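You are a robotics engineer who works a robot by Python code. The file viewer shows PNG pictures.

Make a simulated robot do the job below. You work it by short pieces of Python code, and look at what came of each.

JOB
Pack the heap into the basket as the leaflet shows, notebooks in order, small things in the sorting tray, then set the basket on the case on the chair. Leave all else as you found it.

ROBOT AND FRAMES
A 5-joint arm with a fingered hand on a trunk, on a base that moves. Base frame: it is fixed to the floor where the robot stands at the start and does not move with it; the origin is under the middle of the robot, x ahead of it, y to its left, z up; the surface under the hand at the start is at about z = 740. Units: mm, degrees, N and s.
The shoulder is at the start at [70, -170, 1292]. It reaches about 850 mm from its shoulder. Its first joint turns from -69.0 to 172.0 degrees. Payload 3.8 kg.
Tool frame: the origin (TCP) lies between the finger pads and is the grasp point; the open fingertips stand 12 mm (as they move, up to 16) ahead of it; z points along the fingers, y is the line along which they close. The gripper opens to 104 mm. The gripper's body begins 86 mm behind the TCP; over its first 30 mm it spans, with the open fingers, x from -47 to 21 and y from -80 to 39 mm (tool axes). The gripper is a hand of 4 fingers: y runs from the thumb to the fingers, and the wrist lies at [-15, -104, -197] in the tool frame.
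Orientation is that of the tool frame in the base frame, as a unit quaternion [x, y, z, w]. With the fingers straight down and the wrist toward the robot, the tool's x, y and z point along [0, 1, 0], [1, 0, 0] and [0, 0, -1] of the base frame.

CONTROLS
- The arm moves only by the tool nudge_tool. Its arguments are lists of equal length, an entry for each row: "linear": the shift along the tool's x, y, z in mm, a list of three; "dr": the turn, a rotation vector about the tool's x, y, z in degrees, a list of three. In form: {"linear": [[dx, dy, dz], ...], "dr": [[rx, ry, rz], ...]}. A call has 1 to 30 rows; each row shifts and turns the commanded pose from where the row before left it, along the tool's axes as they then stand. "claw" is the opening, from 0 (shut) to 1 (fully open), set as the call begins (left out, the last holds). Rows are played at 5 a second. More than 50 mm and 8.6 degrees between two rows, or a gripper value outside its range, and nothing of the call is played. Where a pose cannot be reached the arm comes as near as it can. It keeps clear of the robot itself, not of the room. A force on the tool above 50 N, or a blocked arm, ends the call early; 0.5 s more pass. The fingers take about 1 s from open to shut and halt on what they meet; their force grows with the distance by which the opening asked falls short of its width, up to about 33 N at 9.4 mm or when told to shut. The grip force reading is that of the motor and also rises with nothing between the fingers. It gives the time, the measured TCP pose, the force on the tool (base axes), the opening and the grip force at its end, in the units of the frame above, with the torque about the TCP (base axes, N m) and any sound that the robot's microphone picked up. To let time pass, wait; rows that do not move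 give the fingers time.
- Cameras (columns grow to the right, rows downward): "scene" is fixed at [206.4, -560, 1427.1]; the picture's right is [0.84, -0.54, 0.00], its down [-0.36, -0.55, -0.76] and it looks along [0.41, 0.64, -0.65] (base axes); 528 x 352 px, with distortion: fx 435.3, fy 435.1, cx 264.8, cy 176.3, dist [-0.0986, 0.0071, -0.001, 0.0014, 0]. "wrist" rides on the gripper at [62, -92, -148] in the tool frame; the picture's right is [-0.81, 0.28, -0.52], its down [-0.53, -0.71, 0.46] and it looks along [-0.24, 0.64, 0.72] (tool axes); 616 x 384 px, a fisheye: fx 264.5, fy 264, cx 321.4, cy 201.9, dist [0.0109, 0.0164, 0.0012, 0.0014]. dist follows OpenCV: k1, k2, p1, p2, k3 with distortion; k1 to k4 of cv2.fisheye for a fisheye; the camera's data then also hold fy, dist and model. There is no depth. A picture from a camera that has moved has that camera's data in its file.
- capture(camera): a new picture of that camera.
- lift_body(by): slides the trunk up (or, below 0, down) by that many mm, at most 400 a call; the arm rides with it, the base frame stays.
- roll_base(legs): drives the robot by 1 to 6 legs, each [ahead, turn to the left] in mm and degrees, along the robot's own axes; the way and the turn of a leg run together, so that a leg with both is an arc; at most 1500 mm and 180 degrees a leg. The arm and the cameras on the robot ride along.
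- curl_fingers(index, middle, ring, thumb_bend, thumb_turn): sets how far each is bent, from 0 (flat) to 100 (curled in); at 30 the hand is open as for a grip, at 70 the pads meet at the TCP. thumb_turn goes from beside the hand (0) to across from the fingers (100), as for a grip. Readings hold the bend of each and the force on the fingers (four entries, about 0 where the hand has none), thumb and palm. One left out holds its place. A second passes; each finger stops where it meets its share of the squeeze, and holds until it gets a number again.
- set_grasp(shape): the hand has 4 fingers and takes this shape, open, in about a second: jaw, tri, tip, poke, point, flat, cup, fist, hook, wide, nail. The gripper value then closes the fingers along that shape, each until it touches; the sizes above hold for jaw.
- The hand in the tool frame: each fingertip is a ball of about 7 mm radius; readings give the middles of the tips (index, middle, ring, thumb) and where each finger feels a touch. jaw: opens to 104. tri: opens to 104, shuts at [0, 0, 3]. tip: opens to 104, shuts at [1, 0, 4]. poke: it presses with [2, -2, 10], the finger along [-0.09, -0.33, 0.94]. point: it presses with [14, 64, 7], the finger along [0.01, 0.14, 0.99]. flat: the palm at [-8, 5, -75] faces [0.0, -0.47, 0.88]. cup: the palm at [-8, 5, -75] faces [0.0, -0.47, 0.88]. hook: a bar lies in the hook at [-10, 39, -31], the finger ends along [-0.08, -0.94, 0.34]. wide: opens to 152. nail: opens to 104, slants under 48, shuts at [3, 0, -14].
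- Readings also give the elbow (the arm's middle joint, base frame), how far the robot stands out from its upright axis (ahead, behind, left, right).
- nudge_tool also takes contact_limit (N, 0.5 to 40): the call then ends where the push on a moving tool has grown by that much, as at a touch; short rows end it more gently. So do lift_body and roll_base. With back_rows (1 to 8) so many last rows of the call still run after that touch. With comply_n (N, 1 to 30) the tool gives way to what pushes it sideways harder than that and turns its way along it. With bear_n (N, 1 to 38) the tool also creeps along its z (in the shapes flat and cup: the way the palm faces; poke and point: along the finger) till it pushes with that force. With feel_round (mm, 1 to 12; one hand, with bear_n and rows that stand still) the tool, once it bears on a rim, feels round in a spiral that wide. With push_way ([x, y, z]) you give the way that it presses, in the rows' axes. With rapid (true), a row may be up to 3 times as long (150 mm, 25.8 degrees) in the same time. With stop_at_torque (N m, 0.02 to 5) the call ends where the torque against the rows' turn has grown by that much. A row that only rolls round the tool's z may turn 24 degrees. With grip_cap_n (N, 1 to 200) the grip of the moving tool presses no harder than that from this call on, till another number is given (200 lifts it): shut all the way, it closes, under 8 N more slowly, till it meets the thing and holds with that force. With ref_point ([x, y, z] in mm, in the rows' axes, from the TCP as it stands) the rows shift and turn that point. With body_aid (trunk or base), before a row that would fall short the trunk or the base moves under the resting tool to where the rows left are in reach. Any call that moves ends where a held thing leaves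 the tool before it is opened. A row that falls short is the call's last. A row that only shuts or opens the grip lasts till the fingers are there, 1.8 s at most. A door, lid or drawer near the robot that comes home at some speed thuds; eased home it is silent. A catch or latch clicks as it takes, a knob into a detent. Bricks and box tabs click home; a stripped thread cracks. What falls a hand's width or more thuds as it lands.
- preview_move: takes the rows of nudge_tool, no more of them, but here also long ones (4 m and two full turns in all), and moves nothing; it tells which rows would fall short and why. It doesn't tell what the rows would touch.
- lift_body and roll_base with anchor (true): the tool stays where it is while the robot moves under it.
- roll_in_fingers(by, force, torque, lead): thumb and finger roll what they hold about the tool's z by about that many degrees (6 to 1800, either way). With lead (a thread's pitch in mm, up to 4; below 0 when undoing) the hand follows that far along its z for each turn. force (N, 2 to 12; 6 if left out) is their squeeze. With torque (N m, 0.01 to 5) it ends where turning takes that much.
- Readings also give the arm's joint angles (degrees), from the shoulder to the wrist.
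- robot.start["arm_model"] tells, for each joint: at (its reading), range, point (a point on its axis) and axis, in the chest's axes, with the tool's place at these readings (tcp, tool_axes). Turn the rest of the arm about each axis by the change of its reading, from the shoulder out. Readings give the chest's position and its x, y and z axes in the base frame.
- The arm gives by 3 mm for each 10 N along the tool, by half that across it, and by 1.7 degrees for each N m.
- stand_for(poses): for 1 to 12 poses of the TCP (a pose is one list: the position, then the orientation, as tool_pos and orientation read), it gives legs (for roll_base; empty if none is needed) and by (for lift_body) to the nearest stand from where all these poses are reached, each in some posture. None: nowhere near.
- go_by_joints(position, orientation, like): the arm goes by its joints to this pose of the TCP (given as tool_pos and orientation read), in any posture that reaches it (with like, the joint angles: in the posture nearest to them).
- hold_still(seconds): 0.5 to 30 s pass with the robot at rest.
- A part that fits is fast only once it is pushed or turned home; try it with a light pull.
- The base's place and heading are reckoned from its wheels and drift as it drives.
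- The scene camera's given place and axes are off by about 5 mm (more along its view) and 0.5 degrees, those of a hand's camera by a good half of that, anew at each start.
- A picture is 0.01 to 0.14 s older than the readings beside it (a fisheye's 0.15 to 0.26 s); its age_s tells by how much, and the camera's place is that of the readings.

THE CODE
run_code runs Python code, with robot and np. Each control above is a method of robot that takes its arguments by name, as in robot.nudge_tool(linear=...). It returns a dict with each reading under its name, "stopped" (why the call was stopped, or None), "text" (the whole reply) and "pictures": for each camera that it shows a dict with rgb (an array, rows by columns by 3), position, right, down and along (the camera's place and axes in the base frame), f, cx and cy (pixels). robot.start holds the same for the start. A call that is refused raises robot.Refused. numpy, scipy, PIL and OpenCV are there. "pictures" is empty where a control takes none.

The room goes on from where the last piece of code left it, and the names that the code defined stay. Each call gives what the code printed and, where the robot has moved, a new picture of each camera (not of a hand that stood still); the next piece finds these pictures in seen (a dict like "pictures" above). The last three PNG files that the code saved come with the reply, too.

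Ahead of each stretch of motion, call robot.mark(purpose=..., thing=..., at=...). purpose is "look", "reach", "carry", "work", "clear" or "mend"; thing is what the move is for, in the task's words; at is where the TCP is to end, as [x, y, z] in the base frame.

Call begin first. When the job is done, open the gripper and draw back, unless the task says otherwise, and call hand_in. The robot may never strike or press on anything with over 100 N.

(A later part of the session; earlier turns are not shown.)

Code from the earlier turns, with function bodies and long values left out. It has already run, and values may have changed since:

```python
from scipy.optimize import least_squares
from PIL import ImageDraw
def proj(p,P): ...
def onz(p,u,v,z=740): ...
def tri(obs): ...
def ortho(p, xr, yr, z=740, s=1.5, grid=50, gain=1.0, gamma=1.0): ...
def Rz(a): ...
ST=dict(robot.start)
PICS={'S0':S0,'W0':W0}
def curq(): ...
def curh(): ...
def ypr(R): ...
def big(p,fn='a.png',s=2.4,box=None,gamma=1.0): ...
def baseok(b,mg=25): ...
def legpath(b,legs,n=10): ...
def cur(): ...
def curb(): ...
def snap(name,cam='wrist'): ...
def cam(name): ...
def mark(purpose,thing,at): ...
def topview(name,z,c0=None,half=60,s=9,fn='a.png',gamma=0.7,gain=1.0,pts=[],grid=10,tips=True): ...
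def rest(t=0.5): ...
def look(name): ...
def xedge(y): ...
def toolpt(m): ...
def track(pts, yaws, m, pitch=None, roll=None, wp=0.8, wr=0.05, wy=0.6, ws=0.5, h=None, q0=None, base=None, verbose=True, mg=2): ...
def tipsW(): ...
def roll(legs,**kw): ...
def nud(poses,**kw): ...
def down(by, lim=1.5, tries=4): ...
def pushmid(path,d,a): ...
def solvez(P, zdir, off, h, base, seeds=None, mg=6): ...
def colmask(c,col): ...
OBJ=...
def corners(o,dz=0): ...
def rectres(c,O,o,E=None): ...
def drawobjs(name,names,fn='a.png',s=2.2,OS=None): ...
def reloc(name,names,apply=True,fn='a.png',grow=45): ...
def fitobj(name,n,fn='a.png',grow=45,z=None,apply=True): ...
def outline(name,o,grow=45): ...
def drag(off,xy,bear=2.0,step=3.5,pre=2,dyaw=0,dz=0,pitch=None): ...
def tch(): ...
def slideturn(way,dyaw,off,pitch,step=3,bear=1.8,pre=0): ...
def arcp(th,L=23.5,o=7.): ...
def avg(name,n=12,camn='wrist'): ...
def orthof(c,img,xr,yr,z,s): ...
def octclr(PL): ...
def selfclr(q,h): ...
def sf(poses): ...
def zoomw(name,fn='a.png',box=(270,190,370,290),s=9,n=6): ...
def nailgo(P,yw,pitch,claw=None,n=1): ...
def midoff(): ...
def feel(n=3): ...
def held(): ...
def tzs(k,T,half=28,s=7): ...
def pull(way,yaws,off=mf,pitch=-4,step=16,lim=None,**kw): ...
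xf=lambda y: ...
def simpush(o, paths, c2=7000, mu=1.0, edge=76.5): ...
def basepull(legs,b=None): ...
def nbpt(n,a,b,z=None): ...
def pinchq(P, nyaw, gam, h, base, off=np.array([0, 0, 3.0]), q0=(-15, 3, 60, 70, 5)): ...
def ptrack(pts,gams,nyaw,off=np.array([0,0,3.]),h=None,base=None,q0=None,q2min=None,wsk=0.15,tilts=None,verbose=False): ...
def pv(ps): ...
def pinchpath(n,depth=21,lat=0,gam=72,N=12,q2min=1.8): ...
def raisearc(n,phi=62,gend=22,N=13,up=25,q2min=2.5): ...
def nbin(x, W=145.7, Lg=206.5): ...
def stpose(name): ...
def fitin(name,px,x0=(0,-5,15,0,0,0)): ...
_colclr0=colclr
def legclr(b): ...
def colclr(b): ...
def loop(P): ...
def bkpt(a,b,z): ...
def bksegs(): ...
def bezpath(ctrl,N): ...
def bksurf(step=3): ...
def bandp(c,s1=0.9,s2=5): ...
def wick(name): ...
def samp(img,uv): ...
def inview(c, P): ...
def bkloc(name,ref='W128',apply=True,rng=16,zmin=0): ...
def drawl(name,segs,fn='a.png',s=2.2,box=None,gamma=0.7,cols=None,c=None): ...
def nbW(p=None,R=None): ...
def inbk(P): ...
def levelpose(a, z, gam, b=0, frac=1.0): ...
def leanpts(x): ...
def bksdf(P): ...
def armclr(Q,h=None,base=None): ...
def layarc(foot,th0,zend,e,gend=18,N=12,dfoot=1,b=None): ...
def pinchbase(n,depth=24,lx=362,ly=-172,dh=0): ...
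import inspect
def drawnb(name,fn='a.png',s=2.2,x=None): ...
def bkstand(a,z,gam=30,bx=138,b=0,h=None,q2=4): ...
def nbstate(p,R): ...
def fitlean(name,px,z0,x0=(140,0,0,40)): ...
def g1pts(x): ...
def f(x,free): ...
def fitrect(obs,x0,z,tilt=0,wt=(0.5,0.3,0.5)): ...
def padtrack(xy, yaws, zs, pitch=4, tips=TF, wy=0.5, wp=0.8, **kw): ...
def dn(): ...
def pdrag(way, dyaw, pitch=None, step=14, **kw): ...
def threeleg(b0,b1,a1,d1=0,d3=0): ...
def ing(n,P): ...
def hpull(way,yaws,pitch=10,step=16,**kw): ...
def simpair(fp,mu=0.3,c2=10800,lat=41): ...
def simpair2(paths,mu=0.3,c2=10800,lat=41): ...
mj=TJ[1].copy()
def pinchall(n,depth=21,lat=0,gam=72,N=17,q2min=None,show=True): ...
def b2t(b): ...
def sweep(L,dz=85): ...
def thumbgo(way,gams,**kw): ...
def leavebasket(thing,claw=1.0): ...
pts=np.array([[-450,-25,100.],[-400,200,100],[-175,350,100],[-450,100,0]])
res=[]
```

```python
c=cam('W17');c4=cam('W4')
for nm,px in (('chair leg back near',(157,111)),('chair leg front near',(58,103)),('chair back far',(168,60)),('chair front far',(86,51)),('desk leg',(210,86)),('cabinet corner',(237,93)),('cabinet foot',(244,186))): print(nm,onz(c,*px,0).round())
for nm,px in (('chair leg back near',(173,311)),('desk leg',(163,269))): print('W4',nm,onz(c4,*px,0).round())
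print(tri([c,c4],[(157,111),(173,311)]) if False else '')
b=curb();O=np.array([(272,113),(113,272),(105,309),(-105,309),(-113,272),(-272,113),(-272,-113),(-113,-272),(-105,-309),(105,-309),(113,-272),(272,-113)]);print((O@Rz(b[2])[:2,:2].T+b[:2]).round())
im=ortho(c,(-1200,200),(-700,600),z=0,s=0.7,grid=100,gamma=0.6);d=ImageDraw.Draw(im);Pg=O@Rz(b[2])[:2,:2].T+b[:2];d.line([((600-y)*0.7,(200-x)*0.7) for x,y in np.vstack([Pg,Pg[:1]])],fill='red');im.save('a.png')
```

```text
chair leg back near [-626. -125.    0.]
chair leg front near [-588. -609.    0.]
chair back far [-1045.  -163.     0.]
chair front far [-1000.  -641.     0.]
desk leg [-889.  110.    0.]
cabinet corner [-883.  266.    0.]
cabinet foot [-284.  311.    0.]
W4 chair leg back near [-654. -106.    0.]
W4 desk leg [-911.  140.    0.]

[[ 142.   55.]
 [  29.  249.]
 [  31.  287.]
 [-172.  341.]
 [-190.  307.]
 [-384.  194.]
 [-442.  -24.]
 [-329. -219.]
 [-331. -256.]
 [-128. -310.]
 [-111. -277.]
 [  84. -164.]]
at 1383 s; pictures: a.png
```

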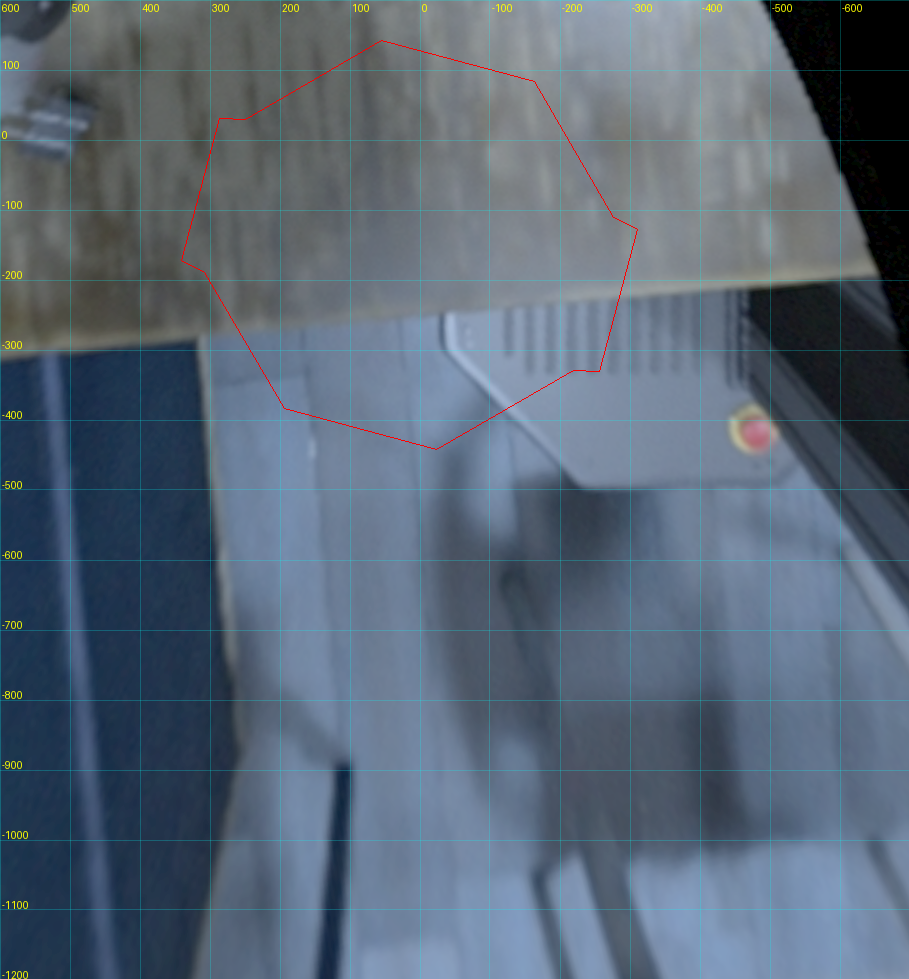

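```python
OB_=np.array([(272,113),(113,272),(70,309),(-70,309),(-113,272),(-272,113),(-272,-113),(-113,-272),(-70,-309),(70,-309),(113,-272),(272,-113)],float)
def cabclr(b):
    P=OB_@Rz(b[2])[:2,:2].T+b[:2];return (318+0.075*(P[:,0]+284)-P[:,1]).min()
def ptclr(b,pts):
    P=(np.array(pts,float)-b[:2])@Rz(b[2])[:2,:2];x,y=np.abs(P[:,0]),np.abs(P[:,1])
    d=np.maximum(np.maximum(x-272,y-272),(x+y-385)/np.sqrt(2));w=np.hypot(np.maximum(0,x-105),np.maximum(0,y-309));return min(d.min(),w.min())
CHL=[(-600,-120),(-565,-610),(-545,-560),(-580,-170)]
def colclr(b):
    b=np.array(b,float);return min(_colclr0(b),legclr(b),cabclr(b),ptclr(b,CHL))
print(cabclr(curb()),cabclr(np.array([0,0,0.])))
bP=np.array([-212,-108,20.]);print(colclr(bP))
L=[[115,-8],[-25,48],[-178,-5]];print(legpath(curb(),L)[-1])
r=least_squares(lambda x:np.r_[legpath(curb(),[[x[0],-6],[x[1],x[2]],[x[3],x[4]]])[-1]-bP,(x[0]-110)*0.05,(x[1]+30)*0.03],[115,-25,48,-178,-5]);x=r.x;L=[[x[0],-6],[x[1],x[2]],[x[3],x[4]]];print(np.round(L,1))
for b in legpath(curb(),L,n=4): print(b.round(),round(colclr(b)),np.round((Rz(b[2])@[580,-190,0])[:2]+b[:2]))
```

```text
-3.028746046267486 25.05000000000001
95.01213333540574
[-229.8  -90.8   20.2]
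[[ 110.    -6. ]
 [ -30.    63.4]
 [-163.3  -22.6]]
[-150.   15.  -15.] -3 [ 362. -317.]
[-124.    8.  -16.] 7 [ 380. -338.]
[-97.  -0. -18.] 19 [ 397. -359.]
[-71.  -9. -19.] 31 [ 413. -380.]
[-45. -18. -21.] 44 [ 429. -402.]
[-53. -17.  -5.] 35 [ 509. -256.]
[-60. -17.  11.] 36 [545. -94.]
[-67. -19.  27.] 41 [536.  72.]
[-73. -24.  43.] 71 [482. 229.]
[-105.  -50.   37.] 83 [473. 147.]
[-139.  -73.   31.] 94 [456.  66.]
[-174.  -92.   26.] 104 [431. -12.]
[-212. -108.   20.] 95 [398. -88.]
at 1383 s; pictures: none, as the robot has not moved
```

```python
import inspect
print(OBJ,curb(),curh(),cur()[0],ypr(cur()[1]),curq(),mj)
```

```text
{'pink': [386.5, -111.5, 3.7, 145.7, 206.5, 749.3, 'pink'], 'orange': [np.float64(594.6147386894268), np.float64(-94.52635017388164), np.float64(3.300435644939372), 146, 203, 749.3, 'orange'], 'crimson': [np.float64(895.7538131988491), np.float64(-855.1372541441214), np.float64(1.338717047761759), 145.7, 206.5, 761.5, 'crimson'], 'red': [np.float64(898.584383755442), np.float64(-855.0598833659783), np.float64(0.604111216404271), 145.7, 206.5, 770.5, 'red'], 'card': [np.float64(533.8430875231102), np.float64(-330.8865463218558), np.float64(-5.711415526994371), 127, 77, 743, 'card'], 'g1': [np.float64(902.9184395005426), np.float64(-857.7110525314666), np.float64(1.1904237769083172), 145.7, 206.5, 779, 'green'], 'g2': [np.float64(270.64023396864127), np.float64(-507.23195390069606), np.float64(-10.447911589475341), 145.7, 206.5, 749.3, 'green']} [-150.1   15.3  -14.8] 1286.2 [ 307.7 -296.   927.7] [-20.5   2.9  -0. ] [ 11.8   4.2 117.7 -90.    6.3] [-11.3  58.5   3.9]
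at 1383 s; pictures: none, as the robot has not moved
```

```python
snap('W340');snap('S340','scene')
drawobjs('W340',['pink','orange','card','g2'],'a.png')
big(PICS['S340'],'b.png',s=2.2,gamma=0.8)
```

```text
at 1385 s; pictures: a.png, b.png
```

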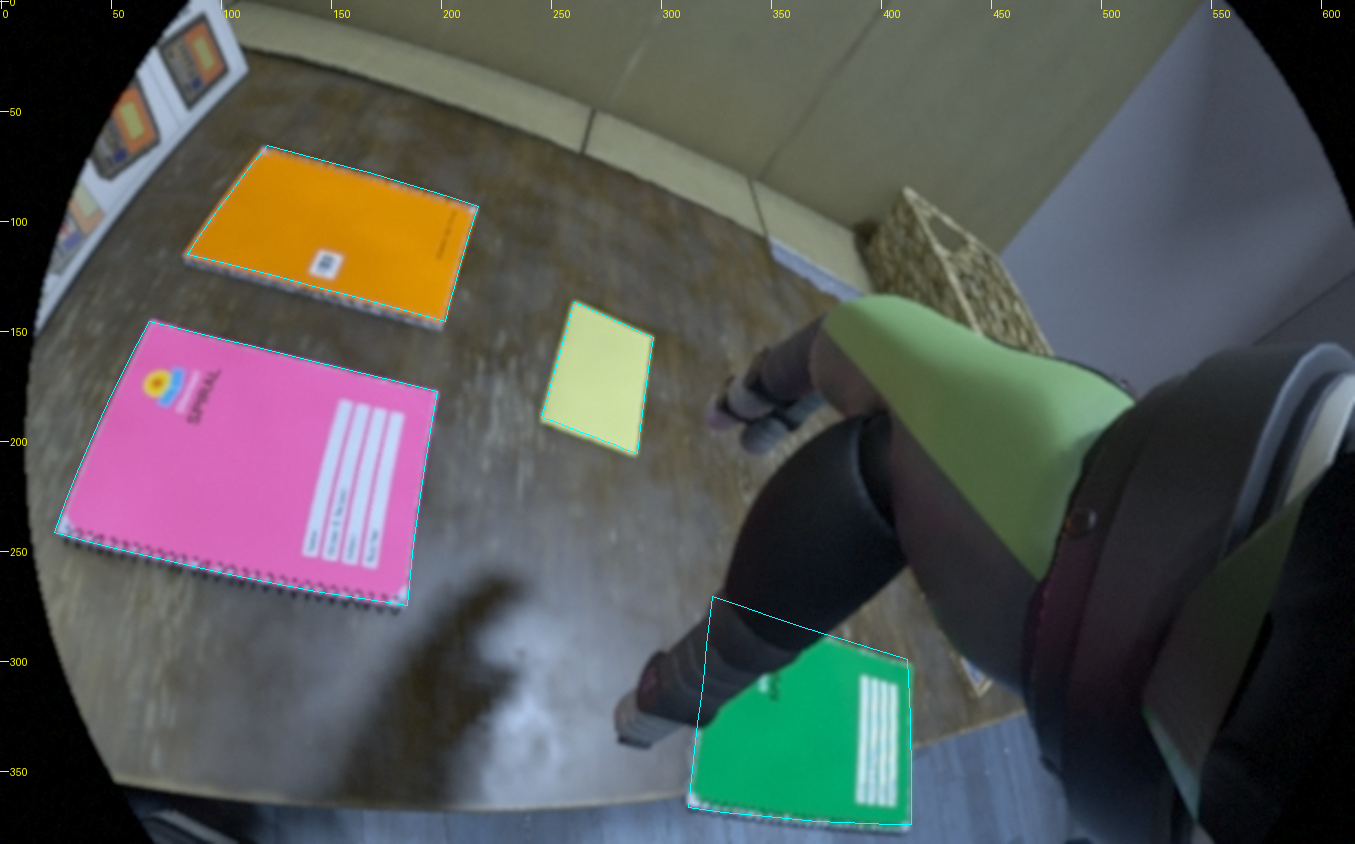

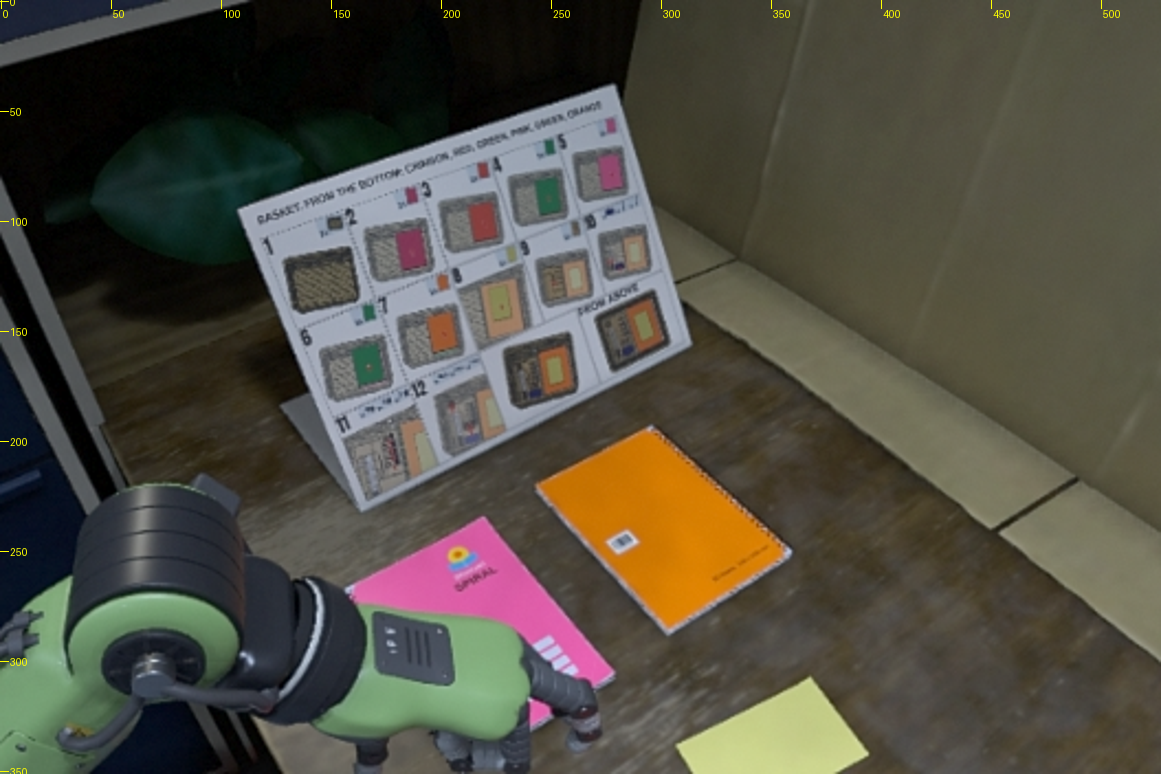

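```python
b0=curb();print(colclr(b0),cabclr(b0))
def handpath(L,pts=None):
    P=legpath(curb(),L,n=6);T=np.vstack([tipsW(),toolpt([62,-92,-148])]) if pts is None else pts;Tl=(T-np.r_[curb()[:2],0])@Rz(curb()[2])
    for b in P[::2]:
        W=Tl@Rz(b[2]).T+np.r_[b[:2],0];print(b.round(),'clr',round(colclr(b)),'cab',round(cabclr(b)),W[[0,-1]].round().tolist())
for L in ([[115,-8],[-25,48],[-178,-5]],[[125,-10],[-30,52],[-175,-6]],[[120,-12],[-60,54],[-140,-6]]):
    print(L);handpath(L)
```

```text
-3.028746046267486 -3.028746046267486
[[115, -8], [-25, 48], [-178, -5]]
[-150.   15.  -15.] clr -3 cab -3 [[365.0, -308.0, 927.0], [236.0, -203.0, 1071.0]]
[-113.    5.  -18.] clr 12 cab 12 [[386.0, -343.0, 927.0], [263.0, -231.0, 1071.0]]
[-77.  -8. -20.] clr 30 cab 30 [[406.0, -378.0, 927.0], [288.0, -261.0, 1071.0]]
[-41. -22. -23.] clr 50 cab 50 [[424.0, -414.0, 927.0], [311.0, -292.0, 1071.0]]
[-49. -20.  -7.] clr 38 cab 38 [[506.0, -268.0, 927.0], [364.0, -182.0, 1071.0]]
[-58. -20.   9.] clr 40 cab 40 [[544.0, -106.0, 927.0], [384.0, -62.0, 1071.0]]
[-66. -22.  25.] clr 42 cab 42 [[537.0, 61.0, 927.0], [371.0, 59.0, 1071.0]]
[-120.  -47.   23.] clr 61 cab 61 [[485.0, 19.0, 927.0], [319.0, 22.0, 1071.0]]
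[-174.  -70.   22.] clr 79 cab 79 [[432.0, -22.0, 927.0], [266.0, -14.0, 1071.0]]
[-230.  -91.   20.] clr 84 cab 96 [[378.0, -60.0, 927.0], [212.0, -48.0, 1071.0]]
[[125, -10], [-30, 52], [-175, -6]]
[-150.   15.  -15.] clr -3 cab -3 [[365.0, -308.0, 927.0], [236.0, -203.0, 1071.0]]
[-110.    3.  -18.] clr 14 cab 14 [[385.0, -350.0, 927.0], [263.0, -237.0, 1071.0]]
[-71. -11. -22.] clr 35 cab 35 [[403.0, -392.0, 927.0], [288.0, -272.0, 1071.0]]
[-33. -27. -25.] clr 59 cab 59 [[418.0, -435.0, 927.0], [310.0, -309.0, 1071.0]]
[-42. -24.  -8.] clr 43 cab 43 [[510.0, -279.0, 927.0], [369.0, -191.0, 1071.0]]
[-52. -24.  10.] clr 45 cab 45 [[551.0, -104.0, 927.0], [390.0, -62.0, 1071.0]]
[-62. -28.  27.] clr 50 cab 50 [[538.0, 77.0, 927.0], [372.0, 69.0, 1071.0]]
[-114.  -53.   25.] clr 70 cab 70 [[489.0, 30.0, 927.0], [322.0, 28.0, 1071.0]]
[-167.  -77.   23.] clr 88 cab 88 [[438.0, -15.0, 927.0], [272.0, -11.0, 1071.0]]
[-221.  -99.   21.] clr 88 cab 105 [[386.0, -58.0, 927.0], [220.0, -49.0, 1071.0]]
[[120, -12], [-60, 54], [-140, -6]]
[-150.   15.  -15.] clr -3 cab -3 [[365.0, -308.0, 927.0], [236.0, -203.0, 1071.0]]
[-112.    4.  -19.] clr 15 cab 15 [[379.0, -355.0, 927.0], [259.0, -241.0, 1071.0]]
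[-74. -11. -23.] clr 36 cab 36 [[391.0, -403.0, 927.0], [278.0, -280.0, 1071.0]]
[-38. -27. -27.] clr 62 cab 62 [[398.0, -451.0, 927.0], [295.0, -321.0, 1071.0]]
[-57. -21.  -9.] clr 39 cab 39 [[489.0, -289.0, 927.0], [350.0, -198.0, 1071.0]]
[-77. -21.   9.] clr 40 cab 40 [[525.0, -107.0, 927.0], [365.0, -63.0, 1071.0]]
[-96. -27.  27.] clr 47 cab 47 [[503.0, 77.0, 927.0], [337.0, 69.0, 1071.0]]
[-138.  -48.   25.] clr 62 cab 62 [[465.0, 35.0, 927.0], [299.0, 33.0, 1071.0]]
[-180.  -67.   23.] clr 77 cab 77 [[425.0, -5.0, 927.0], [259.0, -1.0, 1071.0]]
[-224.  -85.   21.] clr 90 cab 90 [[383.0, -44.0, 927.0], [217.0, -34.0, 1071.0]]
at 1385 s; pictures: none, as the robot has not moved
```

```python
c=cam('S340') if False else PICS['S340']
A=onz(c,164,231,741);B=onz(c,314,156,741);e=(B-A)/np.linalg.norm(B-A)
for px,F in (((108,94),A),((279,38),B)):
    zs=np.arange(850,1100,2.);Ps=np.array([onz(c,*px,z) for z in zs]);k=np.argmin(np.abs((Ps-F)@e));print(F.round(),Ps[k].round())
```

```text
[364.  75. 741.] [ 352.  231. 1000.]
[788. 105. 741.] [ 778.  258. 1004.]
at 1385 s; pictures: none, as the robot has not moved
```

```python
L=[[115,-8],[-25,48],[-178,-5]]
mark('reach','pink notebook',[400,-115,760])
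r=roll(L);look('W341');print(curb())
reloc('W341',['pink','orange','card'],fn='a.png')
```

```text
t 1390.2 p [322.8 -94.1 927.5] ypr [13.5  2.6  0. ] q [ 11.8   4.1 117.7 -90.    6.3] h 1287.5 base [-230.1  -92.8   19.2] F [0.1, -0.5, 0.2] w 96.9 gf 0.0 ff [0.0, 0.0, 0.1, 0.1, 0.0, 0.0] 
[-227.9  -92.7   19.2]
reloc shift [ 0.8 10.6  1. ] at [ 445.4 -131.4] inliers {'pink': 159, 'orange': 73, 'card': 61} 0.82
base [-227.7  -93.8   20.2]
at 1391 s; pictures: scene, wrist, a.png
```

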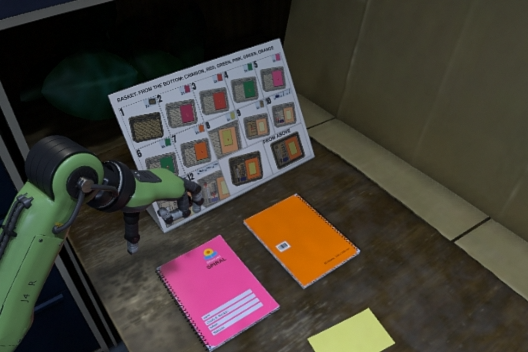

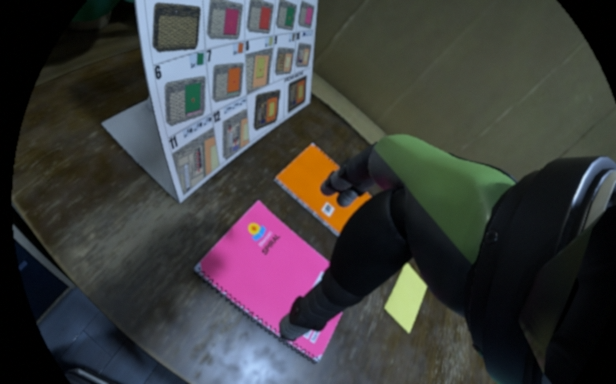

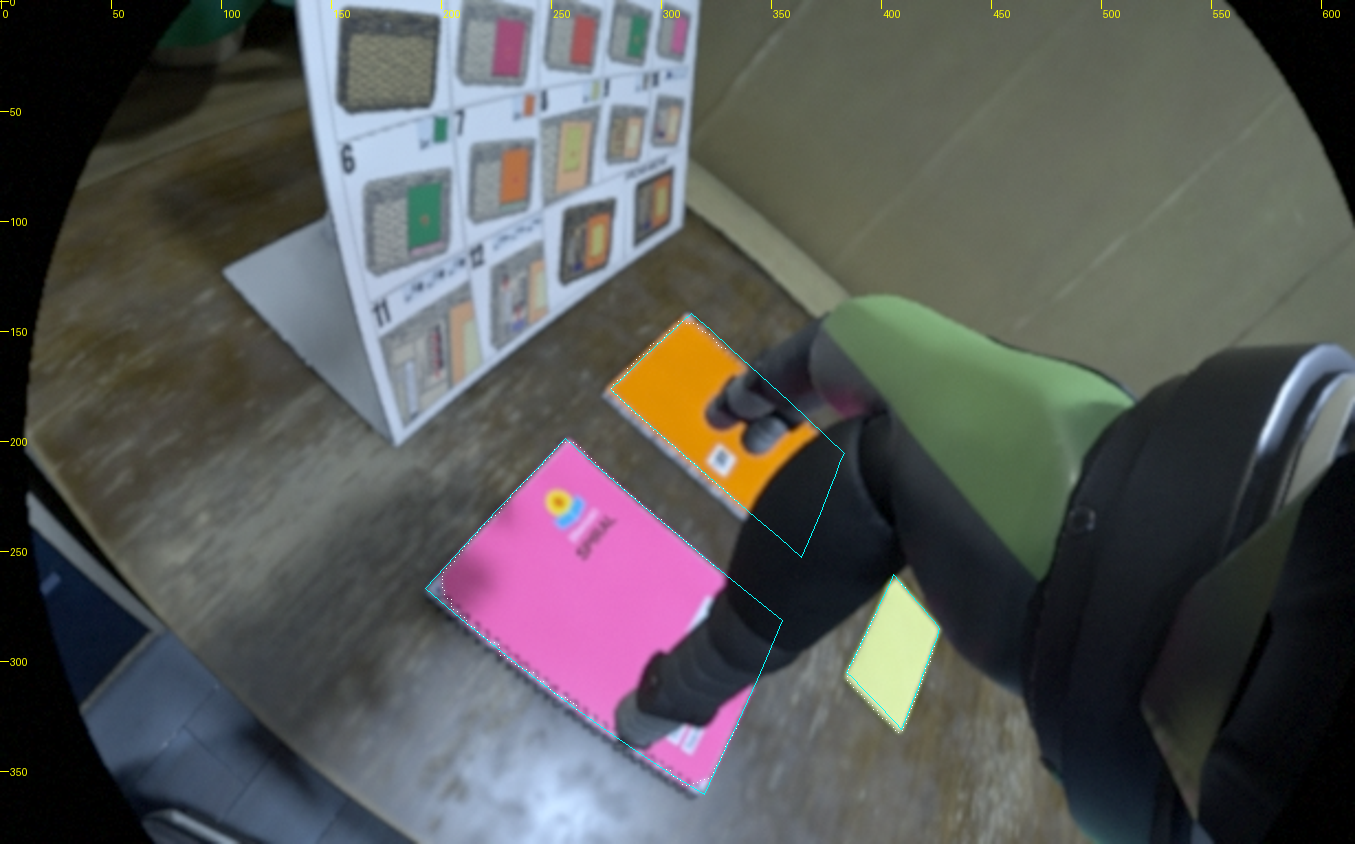

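```python
print(ST['fingertips'])
mj=np.array([-2.5,59,3.5])
def simhook(n,lat,turn,dist,y0,y1,c2=9000,verbose=True):
    o=OBJ[n];P=nbpt(n,90,lat)[:2];pts=[P];N=80;ds=(dist+11)/N;ya=np.linspace(y0,y1,N+1)
    for i in range(N):
        s=max(0,(i*ds-11)/dist);a=np.radians(o[2]+180+turn*s);pts.append(pts[-1]+ds*np.array([np.cos(a),np.sin(a)]))
    pts=np.array(pts);d=np.c_[-np.sin(np.radians(ya)),np.cos(np.radians(ya))]*8.5
    x=simpush(o,np.stack([pts+d,pts-d],1),c2=c2,mu=0.3,edge=79);return x,pts
def rep(x):
    P=x[:2]+Rz(x[2])[:2,:2]@[-51,0];b=curb();l=Rz(-b[2])[:2,:2]@(P-b[:2]);return np.round(x,1),'inside',round(x[0]-xedge(x[1])),'pinch beyond',round(xedge(P[1])-P[0]),'local',l.round()
for lat in (8,12,16,20):
  for turn in (8,14,20):
    print(lat,turn,*rep(simhook('pink',lat,turn,157,8,16)[0]))
print(xedge(-150.))
```

```text
[[8.6, 57.9, 3.2], [-8.5, 59.5, 5.7], [-25.1, -6.9, -56.0], [0.0, -59.0, 2.0]]
8 8 [ 234.5 -146.    14.7] inside 25 pinch beyond 26 local [ 365. -204.]
8 14 [ 234.3 -150.3   11.6] inside 24 pinch beyond 27 local [ 364. -205.]
8 20 [ 234.8 -154.3    8.5] inside 24 pinch beyond 27 local [ 363. -206.]
12 8 [ 236.1 -147.5   16.1] inside 26 pinch beyond 24 local [ 366. -207.]
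12 14 [ 237.1 -154.3   15.2] inside 26 pinch beyond 24 local [ 364. -213.]
12 20 [ 237.2 -158.5   12. ] inside 26 pinch beyond 24 local [ 363. -214.]
16 8 [ 237.1 -147.5   16.3] inside 27 pinch beyond 23 local [ 367. -208.]
16 14 [ 238.5 -155.2   16. ] inside 28 pinch beyond 22 local [ 365. -215.]
16 20 [ 240.2 -162.4   15.5] inside 29 pinch beyond 21 local [ 365. -222.]
20 8 [ 238.9 -149.5   18.1] inside 29 pinch beyond 21 local [ 368. -212.]
20 14 [ 239.4 -155.1   16.1] inside 29 pinch beyond 21 local [ 366. -215.]
20 20 [ 241.4 -162.9   16. ] inside 30 pinch beyond 20 local [ 365. -223.]
210.25
at 1391 s; pictures: none, as the robot has not moved
```

```python
x,pts=simhook('pink',13,9,159,8,16);print(rep(x),pts[[0,20,40,60,80]].round())
P=np.r_[x[:2]+Rz(x[2])[:2,:2]@[-51,0],745]
for h in (1275,1287,1295):
    ptrack([P],[72],x[2],h=h,base=curb(),q0=[-30,5,110,-90,0],q2min=2.3,verbose=True)
H0=np.r_[pts[0],765];P0=toolpt(mj);way,s=bezpath([P0,P0+[60,-10,-50],H0+[0,0,70],H0],8)
e=ypr(cur()[1]);ps,Q=track(way,e[0]+(7-e[0])*s,mj,pitch=e[1]+(-8-e[1])*s,roll=0,wr=0.3,wy=0.3)
p,R=ps[-1];print([np.round(p+R@np.array(t),1) for t in ST['fingertips']])
```

```text
(array([ 234.6, -149.1,   16.2]), 'inside', 24, 'pinch beyond', 26, 'local', array([ 364., -208.])) [[ 475.  -93.]
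 [ 433.  -96.]
 [ 391. -101.]
 [ 349. -107.]
 [ 307. -116.]]
  q [-18.5   8.2  56.5  71.4   8.2] err 0.0 gam 71.8 tilt -0.1 skew 9.4
  q [-16.1   7.6  50.8  74.6   7.7] err 0.0 gam 71.8 tilt -0.1 skew 8.7
  q [-14.3   7.2  46.6  76.9   7.3] err 0.0 gam 71.8 tilt -0.1 skew 8.3
   0 q [ 13.   5. 115. -89.   7.] ypr [13.8  1.9  0. ] err 0.04
   3 q [ 20.   7.  94. -79.   9.] ypr [10.2 -2.6 -0.8] err 0.0
   6 q [ 25.   7.  72. -67.  11.] ypr [ 7.3 -7.3 -0.4] err 0.06
   7 q [ 26.   7.  68. -66.  12.] ypr [ 6.8 -8.2 -0.2] err 0.04
[array([473.1, -81.8, 765.4]), array([476.4, -98.7, 762.7]), array([ 421.9, -121.7,  833.3]), array([ 359.5, -104.1,  783.3])]
at 1391 s; pictures: none, as the robot has not moved
```

```python
def skewat(x,h=1292,base=None,depth=22):
    P=np.r_[x[:2]+Rz(x[2])[:2,:2]@[-73+depth,0],745];ps,Q=ptrack([P],[72],x[2],h=h,base=curb() if base is None else base,q0=[-15,5,50,75,5],q2min=2.3);R=ps[0][1];return round(np.degrees(np.arcsin(-R[:,0]@(Rz(x[2])@[1.,0,0]))),1),Q[0].round()
for lat in (12,16,20,25):
  for turn in (-4,0,4,8):
    x=simhook('pink',lat,turn,162,7,16)[0];print(lat,turn,*rep(x),*skewat(x))
```

```text
12 -4 [ 230.8 -134.5   18.6] inside 22 pinch beyond 28 local [ 365. -195.] 5.0 [-15.   6.  49.  75.   6.]
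12 0 [ 230.4 -138.3   17.2] inside 21 pinch beyond 29 local [ 364. -197.] 6.6 [-15.   6.  49.  76.   6.]
12 4 [ 230.5 -142.7   16.2] inside 21 pinch beyond 29 local [ 362. -201.] 7.9 [-15.   6.  49.  76.   6.]
12 8 [ 231.2 -148.2   16.1] inside 21 pinch beyond 29 local [ 361. -206.] 8.4 [-15.   7.  48.  76.   7.]
16 -4 [ 232.9 -136.7   20.7] inside 24 pinch beyond 25 local [ 366. -200.] 3.2 [-15.   6.  49.  75.   6.]
16 0 [ 232.2 -140.4   19.1] inside 23 pinch beyond 27 local [ 364. -202.] 5.0 [-15.   7.  49.  76.   7.]
16 4 [ 231.9 -144.    17.4] inside 22 pinch beyond 28 local [ 363. -204.] 6.8 [-15.   7.  48.  76.   7.]
16 8 [ 232.1 -148.1   16.2] inside 22 pinch beyond 28 local [ 362. -206.] 8.3 [-15.   7.  48.  76.   7.]
20 -4 [ 235.5 -139.1   23. ] inside 26 pinch beyond 22 local [ 368. -205.] 1.3 [-15.   7.  48.  76.   7.]
20 0 [ 234.6 -142.7   21.3] inside 25 pinch beyond 24 local [ 366. -207.] 3.2 [-15.   7.  48.  76.   7.]
20 4 [ 234.  -146.2   19.4] inside 24 pinch beyond 25 local [ 364. -208.] 5.2 [-15.   7.  48.  76.   8.]
20 8 [ 233.8 -149.8   17.8] inside 24 pinch beyond 26 local [ 363. -210.] 7.0 [-15.   8.  48.  77.   8.]
25 -4 [ 239.5 -142.1   26.2] inside 30 pinch beyond 18 local [ 371. -212.] -1.4 [-14.   8.  47.  76.   8.]
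25 0 [ 238.5 -145.9   24.5] inside 29 pinch beyond 19 local [ 369. -214.] 0.4 [-14.   8.  47.  76.   8.]
25 4 [ 237.5 -149.4   22.6] inside 27 pinch beyond 21 local [ 366. -215.] 2.5 [-14.   8.  47.  76.   8.]
25 8 [ 237.  -152.9   20.8] inside 27 pinch beyond 23 local [ 365. -217.] 4.4 [-14.   8.  47.  77.   9.]
at 1391 s; pictures: none, as the robot has not moved
```

```python
H0=nbpt('pink',92,18,z=756);P0=toolpt(mj);way,s=bezpath([P0,P0+[60,-10,-50],H0+[0,0,80],H0],9)
e=ypr(cur()[1]);ps,Q=track(way,e[0]+(7-e[0])*s,mj,pitch=e[1]+(-8-e[1])*s,roll=5*s,wr=0.3,wy=0.3)
p,R=ps[-1];print([np.round(p+R@np.array(t),1) for t in ST['fingertips']])
pv(ps)
```

```text
0 q [ 13.   4. 115. -89.   7.] ypr [13.7  2.   0.2] err 0.03
   3 q [ 19.   6.  96. -80.  10.] ypr [ 9.8 -1.9  0.1] err 0.0
   6 q [ 24.   6.  74. -68.  13.] ypr [ 6.2 -6.1  1.1] err 0.0
   8 q [ 26.   6.  66. -63.  15.] ypr [ 4.8 -8.   1.7] err 0.04
[array([475.3, -76.6, 756.8]), array([477.8, -93.5, 753.5]), array([ 422.4, -116.7,  823.4]), array([360.8, -94.9, 774.1])]
9 rows: every row is in reach
at 1393 s; pictures: scene, wrist
```

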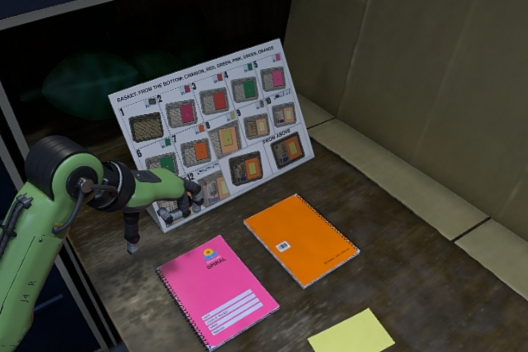

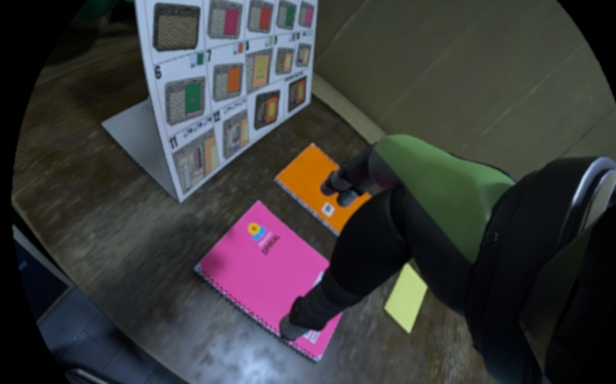

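```python
mj=np.array([0,58.7,4.5])
for lat in (10,13,16):
  for turn in (-2,2,6):
    x=simhook('pink',lat,turn,162,12,21)[0];print(lat,turn,*rep(x),*skewat(x))
```

```text
10 -2 [ 232.3 -140.7   21.6] inside 23 pinch beyond 26 local [ 364. -204.] 2.7 [-15.   7.  48.  76.   7.]
10 2 [ 231.8 -144.6   20.1] inside 22 pinch beyond 27 local [ 363. -206.] 4.4 [-15.   7.  48.  76.   7.]
10 6 [ 231.  -147.9   18.1] inside 21 pinch beyond 29 local [ 361. -207.] 6.5 [-15.   7.  48.  76.   7.]
13 -2 [ 233.9 -142.    22.9] inside 24 pinch beyond 24 local [ 366. -207.] 1.6 [-15.   7.  48.  76.   7.]
13 2 [ 233.7 -146.3   21.8] inside 24 pinch beyond 25 local [ 364. -210.] 3.0 [-15.   8.  48.  76.   8.]
13 6 [ 233.7 -150.6   20.8] inside 23 pinch beyond 26 local [ 362. -213.] 4.2 [-15.   8.  48.  77.   8.]
16 -2 [ 235.7 -143.4   24.3] inside 26 pinch beyond 22 local [ 367. -210.] 0.4 [-14.   8.  48.  76.   8.]
16 2 [ 235.3 -147.4   23. ] inside 25 pinch beyond 23 local [ 365. -213.] 1.9 [-15.   8.  48.  76.   8.]
16 6 [ 235.3 -151.7   21.9] inside 25 pinch beyond 24 local [ 363. -216.] 3.3 [-15.   8.  47.  77.   9.]
at 1393 s; pictures: none, as the robot has not moved
```

```python
H0=nbpt('pink',92,13,z=756);P0=toolpt(mj);way,s=bezpath([P0,P0+[60,-10,-50],H0+[0,0,80],H0],9)
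e=ypr(cur()[1]);ps,Q=track(way,e[0]+(7-e[0])*s,mj,pitch=e[1]+(-8-e[1])*s,roll=0,wr=0.3,wy=0.3,verbose=False)
mark('reach','pink notebook',ps[-1][0]-[0,0,5])
if pv(ps):
    nud(ps);look('W342');print(tipsW().round(1));fitobj('W342','pink',fn='a.png',apply=False)
    topview('W342',749.3,c0=toolpt(mj)+[-20,0,0],half=80,s=6,fn='b.png')
```

```text
9 rows: every row is in reach
t 1395.6 p [420.  -99.8 768.9] ypr [ 6.6 -8.1 -0.3] q [ 26.1   6.7  66.1 -64.1  12. ] h 1287.5 base [-227.6  -93.8   20.2] F [-0.5, -0.2, 0.0] w 96.9 gf 0.0 ff [0.0, 0.0, 0.0, 0.1, 0.1, 0.0] 
[[ 475.4  -85.1  757.8]
 [ 478.6 -102.   755.2]
 [ 423.8 -124.7  825.6]
 [ 361.6 -106.9  775.4]]
pink [ 386.2 -114.2    3.5] moved [-0.3 -2.7 -0.2] n 282 inl 0.8
tips [475.4 -85.1 757.8] [ 361.6 -106.9  775.4] mid [418.5 -96.  766.6]
at 1396 s; pictures: scene, wrist, a.png, b.png
```

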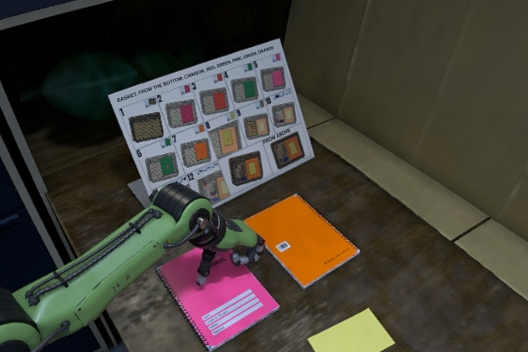

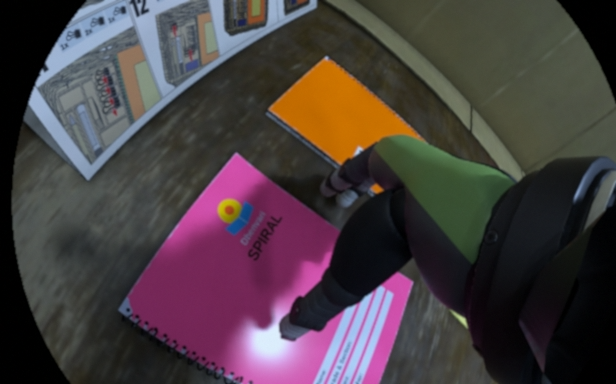

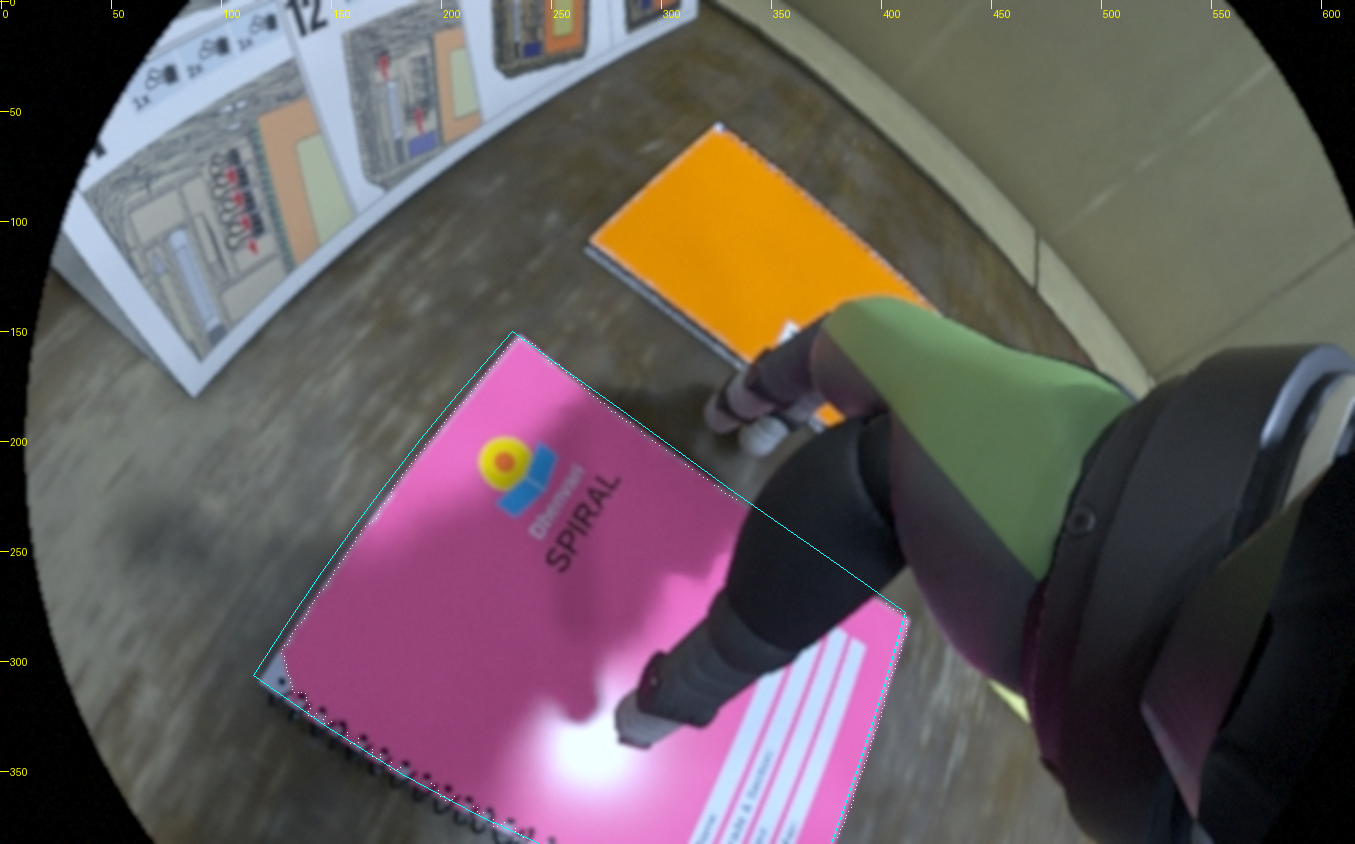

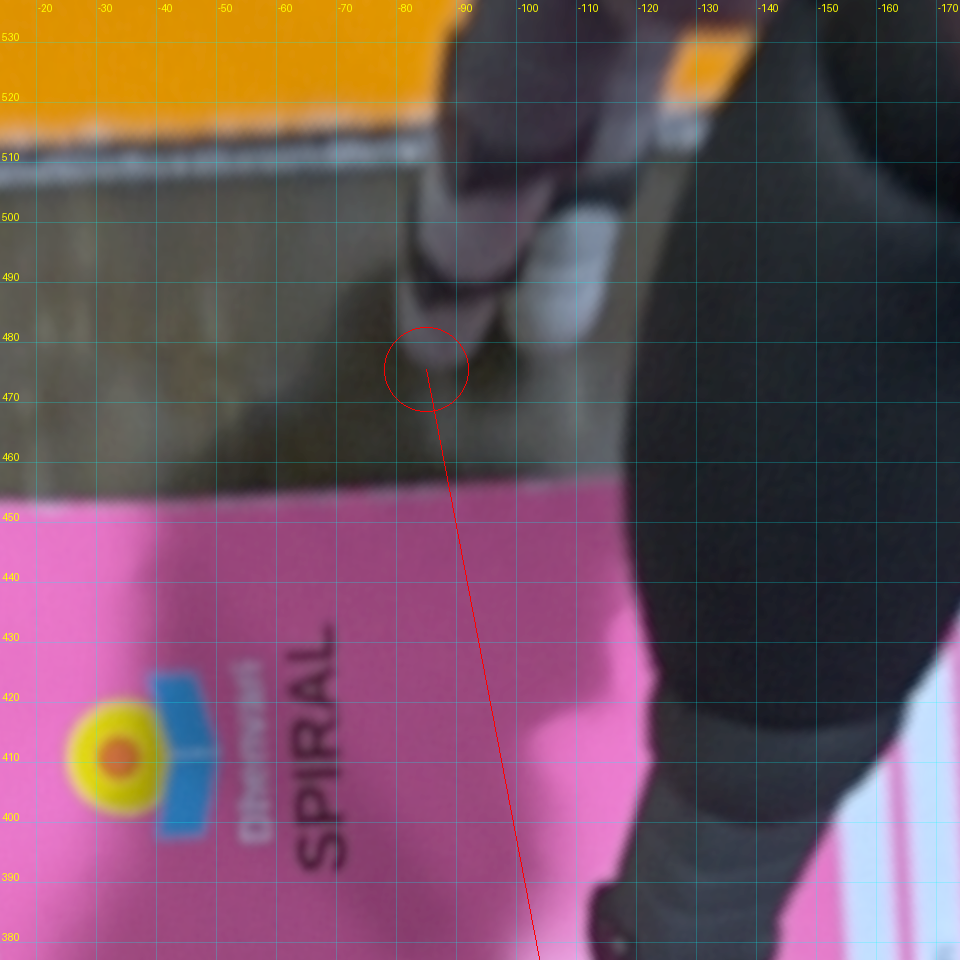

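```python
fitobj('W342','pink',fn=None)
t=down(-9);rest();print(t,tipsW().round(1),ST['finger forces'],ST['force'],ing('pink',toolpt(mj)))
```

```text
pink [ 386.2 -114.2    3.5] moved [-0.3 -2.7 -0.2] n 282 inl 0.8
t 1399.5 p [421.  -98.8 761.2] ypr [ 6.6 -8.  -0.3] q [ 26.1   6.6  66.  -64.   12. ] h 1279.2 base [-226.7  -94.2   20.2] F [-0.1, -0.4, 0.0] w 96.9 gf 0.1 ff [0.1, 0.1, 0.0, 0.0, 0.1, 0.0] 
False [[ 476.1  -83.9  749.6]
 [ 479.3 -100.8  747. ]
 [ 424.5 -123.4  817.6]
 [ 362.3 -105.7  767.4]] [0.1, 0.1, 0.1, 0.1, 0.0, 0.0] [0.3, -0.4, -0.2] [92.6 16.3]
at 1400 s; pictures: scene, wrist
```

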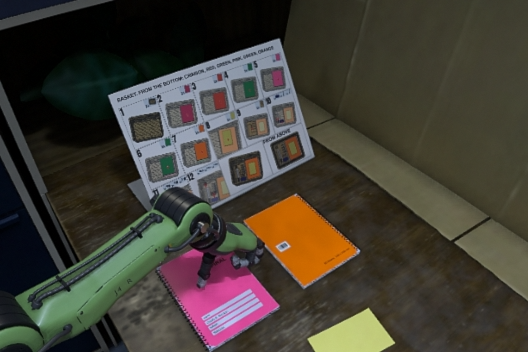

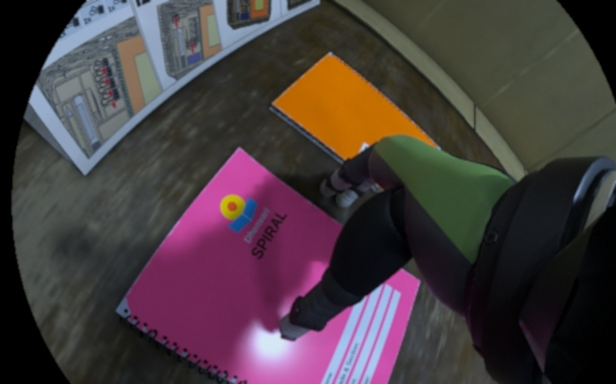

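```python
z=toolpt(mj)[2];x,pts=simhook('pink',13,0,162,12,21);print(rep(x))
mark('work','pink notebook',[262,-128,761])
hpull([np.r_[nbpt('pink',81,13)[:2],z],np.r_[pts[46],z]],[7.5,12.3],pitch=-8,step=18)
look('W343');OBJ['pink'][:3]=list(simpush(OBJ['pink'],np.stack([pts[:47]+[-1.8,8.3],pts[:47]-[-1.8,8.3]],1),c2=9000,mu=0.3,edge=79));print(OBJ['pink']);fitobj('W343','pink');print(ing('pink',tipsW()[0]),ing('pink',tipsW()[1]))
```

```text
(array([ 233.4, -146.3,   22.2]), 'inside', 23, 'pinch beyond', 25, 'local', array([ 363., -210.]))
end [12.4 -7.9 -2.2] [  8.   6.  93. -72.   8.]
7 rows: every row is in reach
t 1402.8 p [ 319.6 -114.8  760. ] ypr [12.5 -7.7 -2.1] q [  7.9   5.8  92.3 -71.5   7.5] h 1279.3 base [-227.   -94.3   20.2] F [0.8, -0.3, 0.1] w 96.3 gf 0.0 ff [0.4, 1.1, 0.1, 0.0, 0.0, 0.0] 
    ['touch: [[8.0, 52.8, 5.0], [-5.2, 61.4, 11.6], -, -]']
[[369.7, -94.1, 748.5], [377.8, -111.1, 747.8], [325.5, -137.3, 817.4]] [0.6, 0.3, 0.0, 0.0, 0.0, 0.0] ['mean force: [0.27, -0.09, 0.56]'] [[-1.0, -6.0, 2.0], None, None, None]
[np.float64(301.3390137569283), np.float64(-130.5773855891791), np.float64(12.483127239815483), 145.7, 206.5, 749.3, 'pink']
pink [ 297.3 -133.9   14.4] moved [-4.1 -3.3  1.9] n 295 inl 0.83
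[79.4 18.3] [83.5  2.1]
at 1404 s; pictures: scene, wrist, a.png
```

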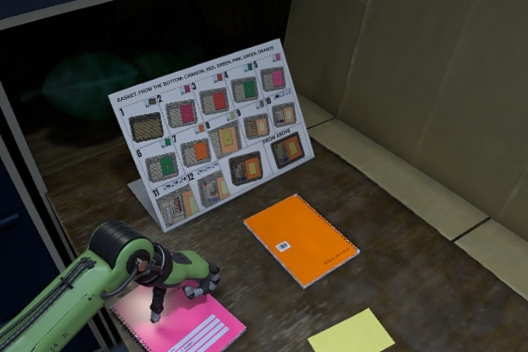

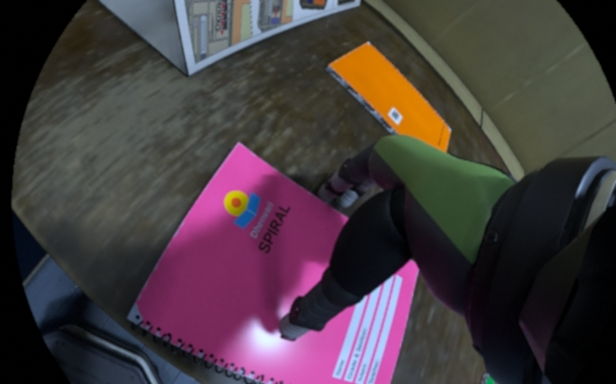

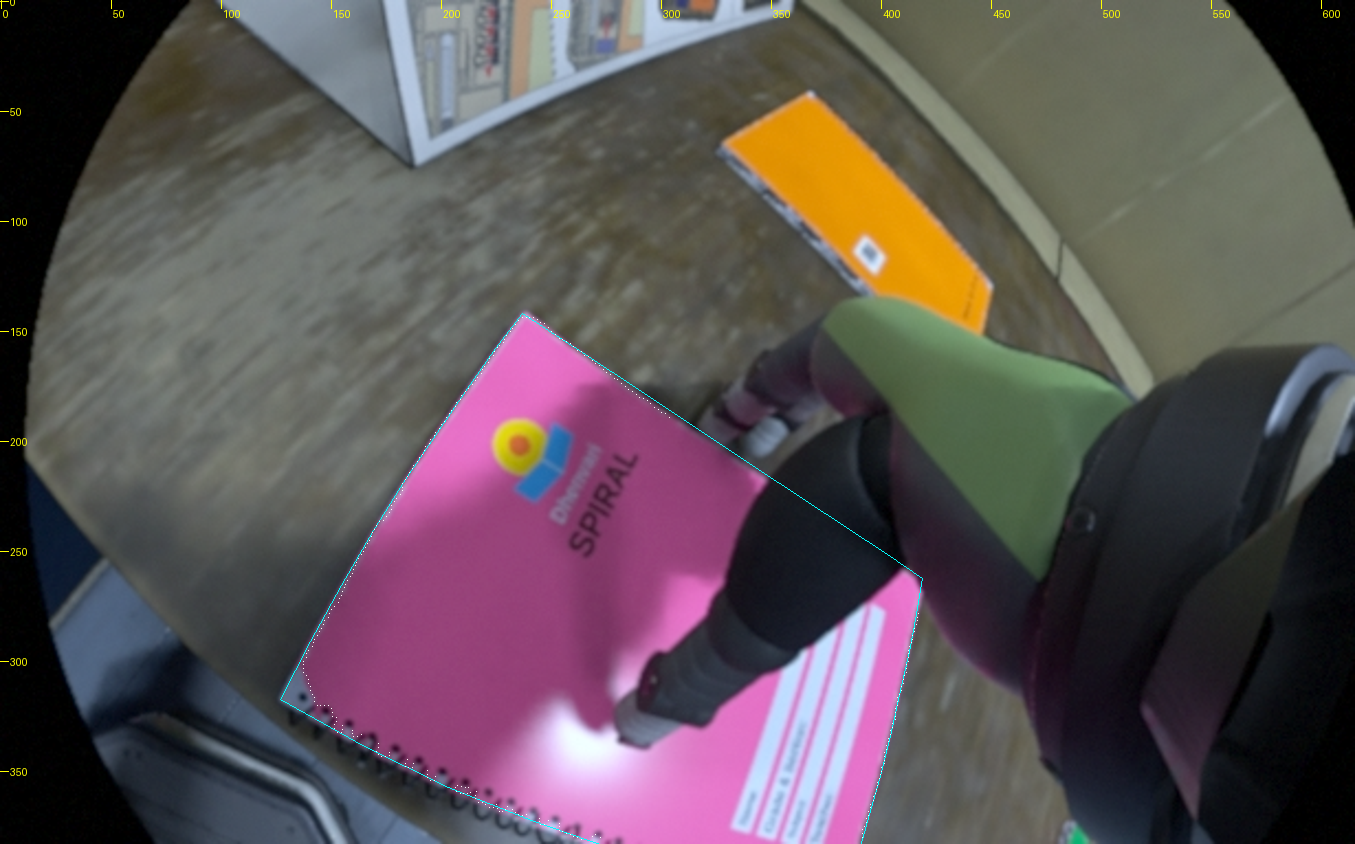

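```python
topview('W343',740.8,c0=[230,-70,0],half=110,s=4.5,fn='b.png',tips=False,pts=[(223-0.075*(y+380),y) for y in (-150,-100,-50,0)])
T=tipsW()[:2,:2];m=toolpt(mj)[:2];e=ypr(cur()[1])
for d in (184,188,192,196):
  for dy in (3,6):
    s=np.linspace(0,1,40);u=np.array([np.cos(np.radians(d)),np.sin(np.radians(d))])
    paths=np.array([m+u*70*t+(T-m)@Rz(dy*t)[:2,:2].T for t in s]);x=simpush(OBJ['pink'],paths,c2=9000,mu=0.3,edge=79.4);print(d,dy,*rep(x),*skewat(x,h=1279))
```

```text
184 3 [ 234.3 -150.    24.3] inside 24 pinch beyond 24 local [ 363. -216.] 1.7 [-18.   9.  54.  73.   9.]
184 6 [ 233.9 -150.3   24.3] inside 24 pinch beyond 24 local [ 362. -216.] 1.7 [-18.   9.  54.  73.   9.]
188 3 [ 233.6 -153.3   22.8] inside 23 pinch beyond 25 local [ 361. -217.] 3.3 [-18.   9.  54.  73.   9.]
188 6 [ 233.2 -153.6   22.8] inside 23 pinch beyond 26 local [ 360. -217.] 3.4 [-18.   9.  54.  73.   9.]
192 3 [ 233.2 -156.4   21.2] inside 22 pinch beyond 26 local [ 359. -218.] 5.1 [-18.   9.  54.  73.  10.]
192 6 [ 232.9 -156.7   21.2] inside 22 pinch beyond 27 local [ 359. -218.] 5.2 [-18.  10.  54.  74.  10.]
196 3 [ 233.2 -159.3   19.6] inside 22 pinch beyond 27 local [ 358. -220.] 6.9 [-18.  10.  54.  74.  10.]
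196 6 [ 232.9 -159.6   19.5] inside 22 pinch beyond 27 local [ 358. -220.] 6.9 [-18.  10.  54.  74.  10.]
at 1404 s; pictures: b.png
```

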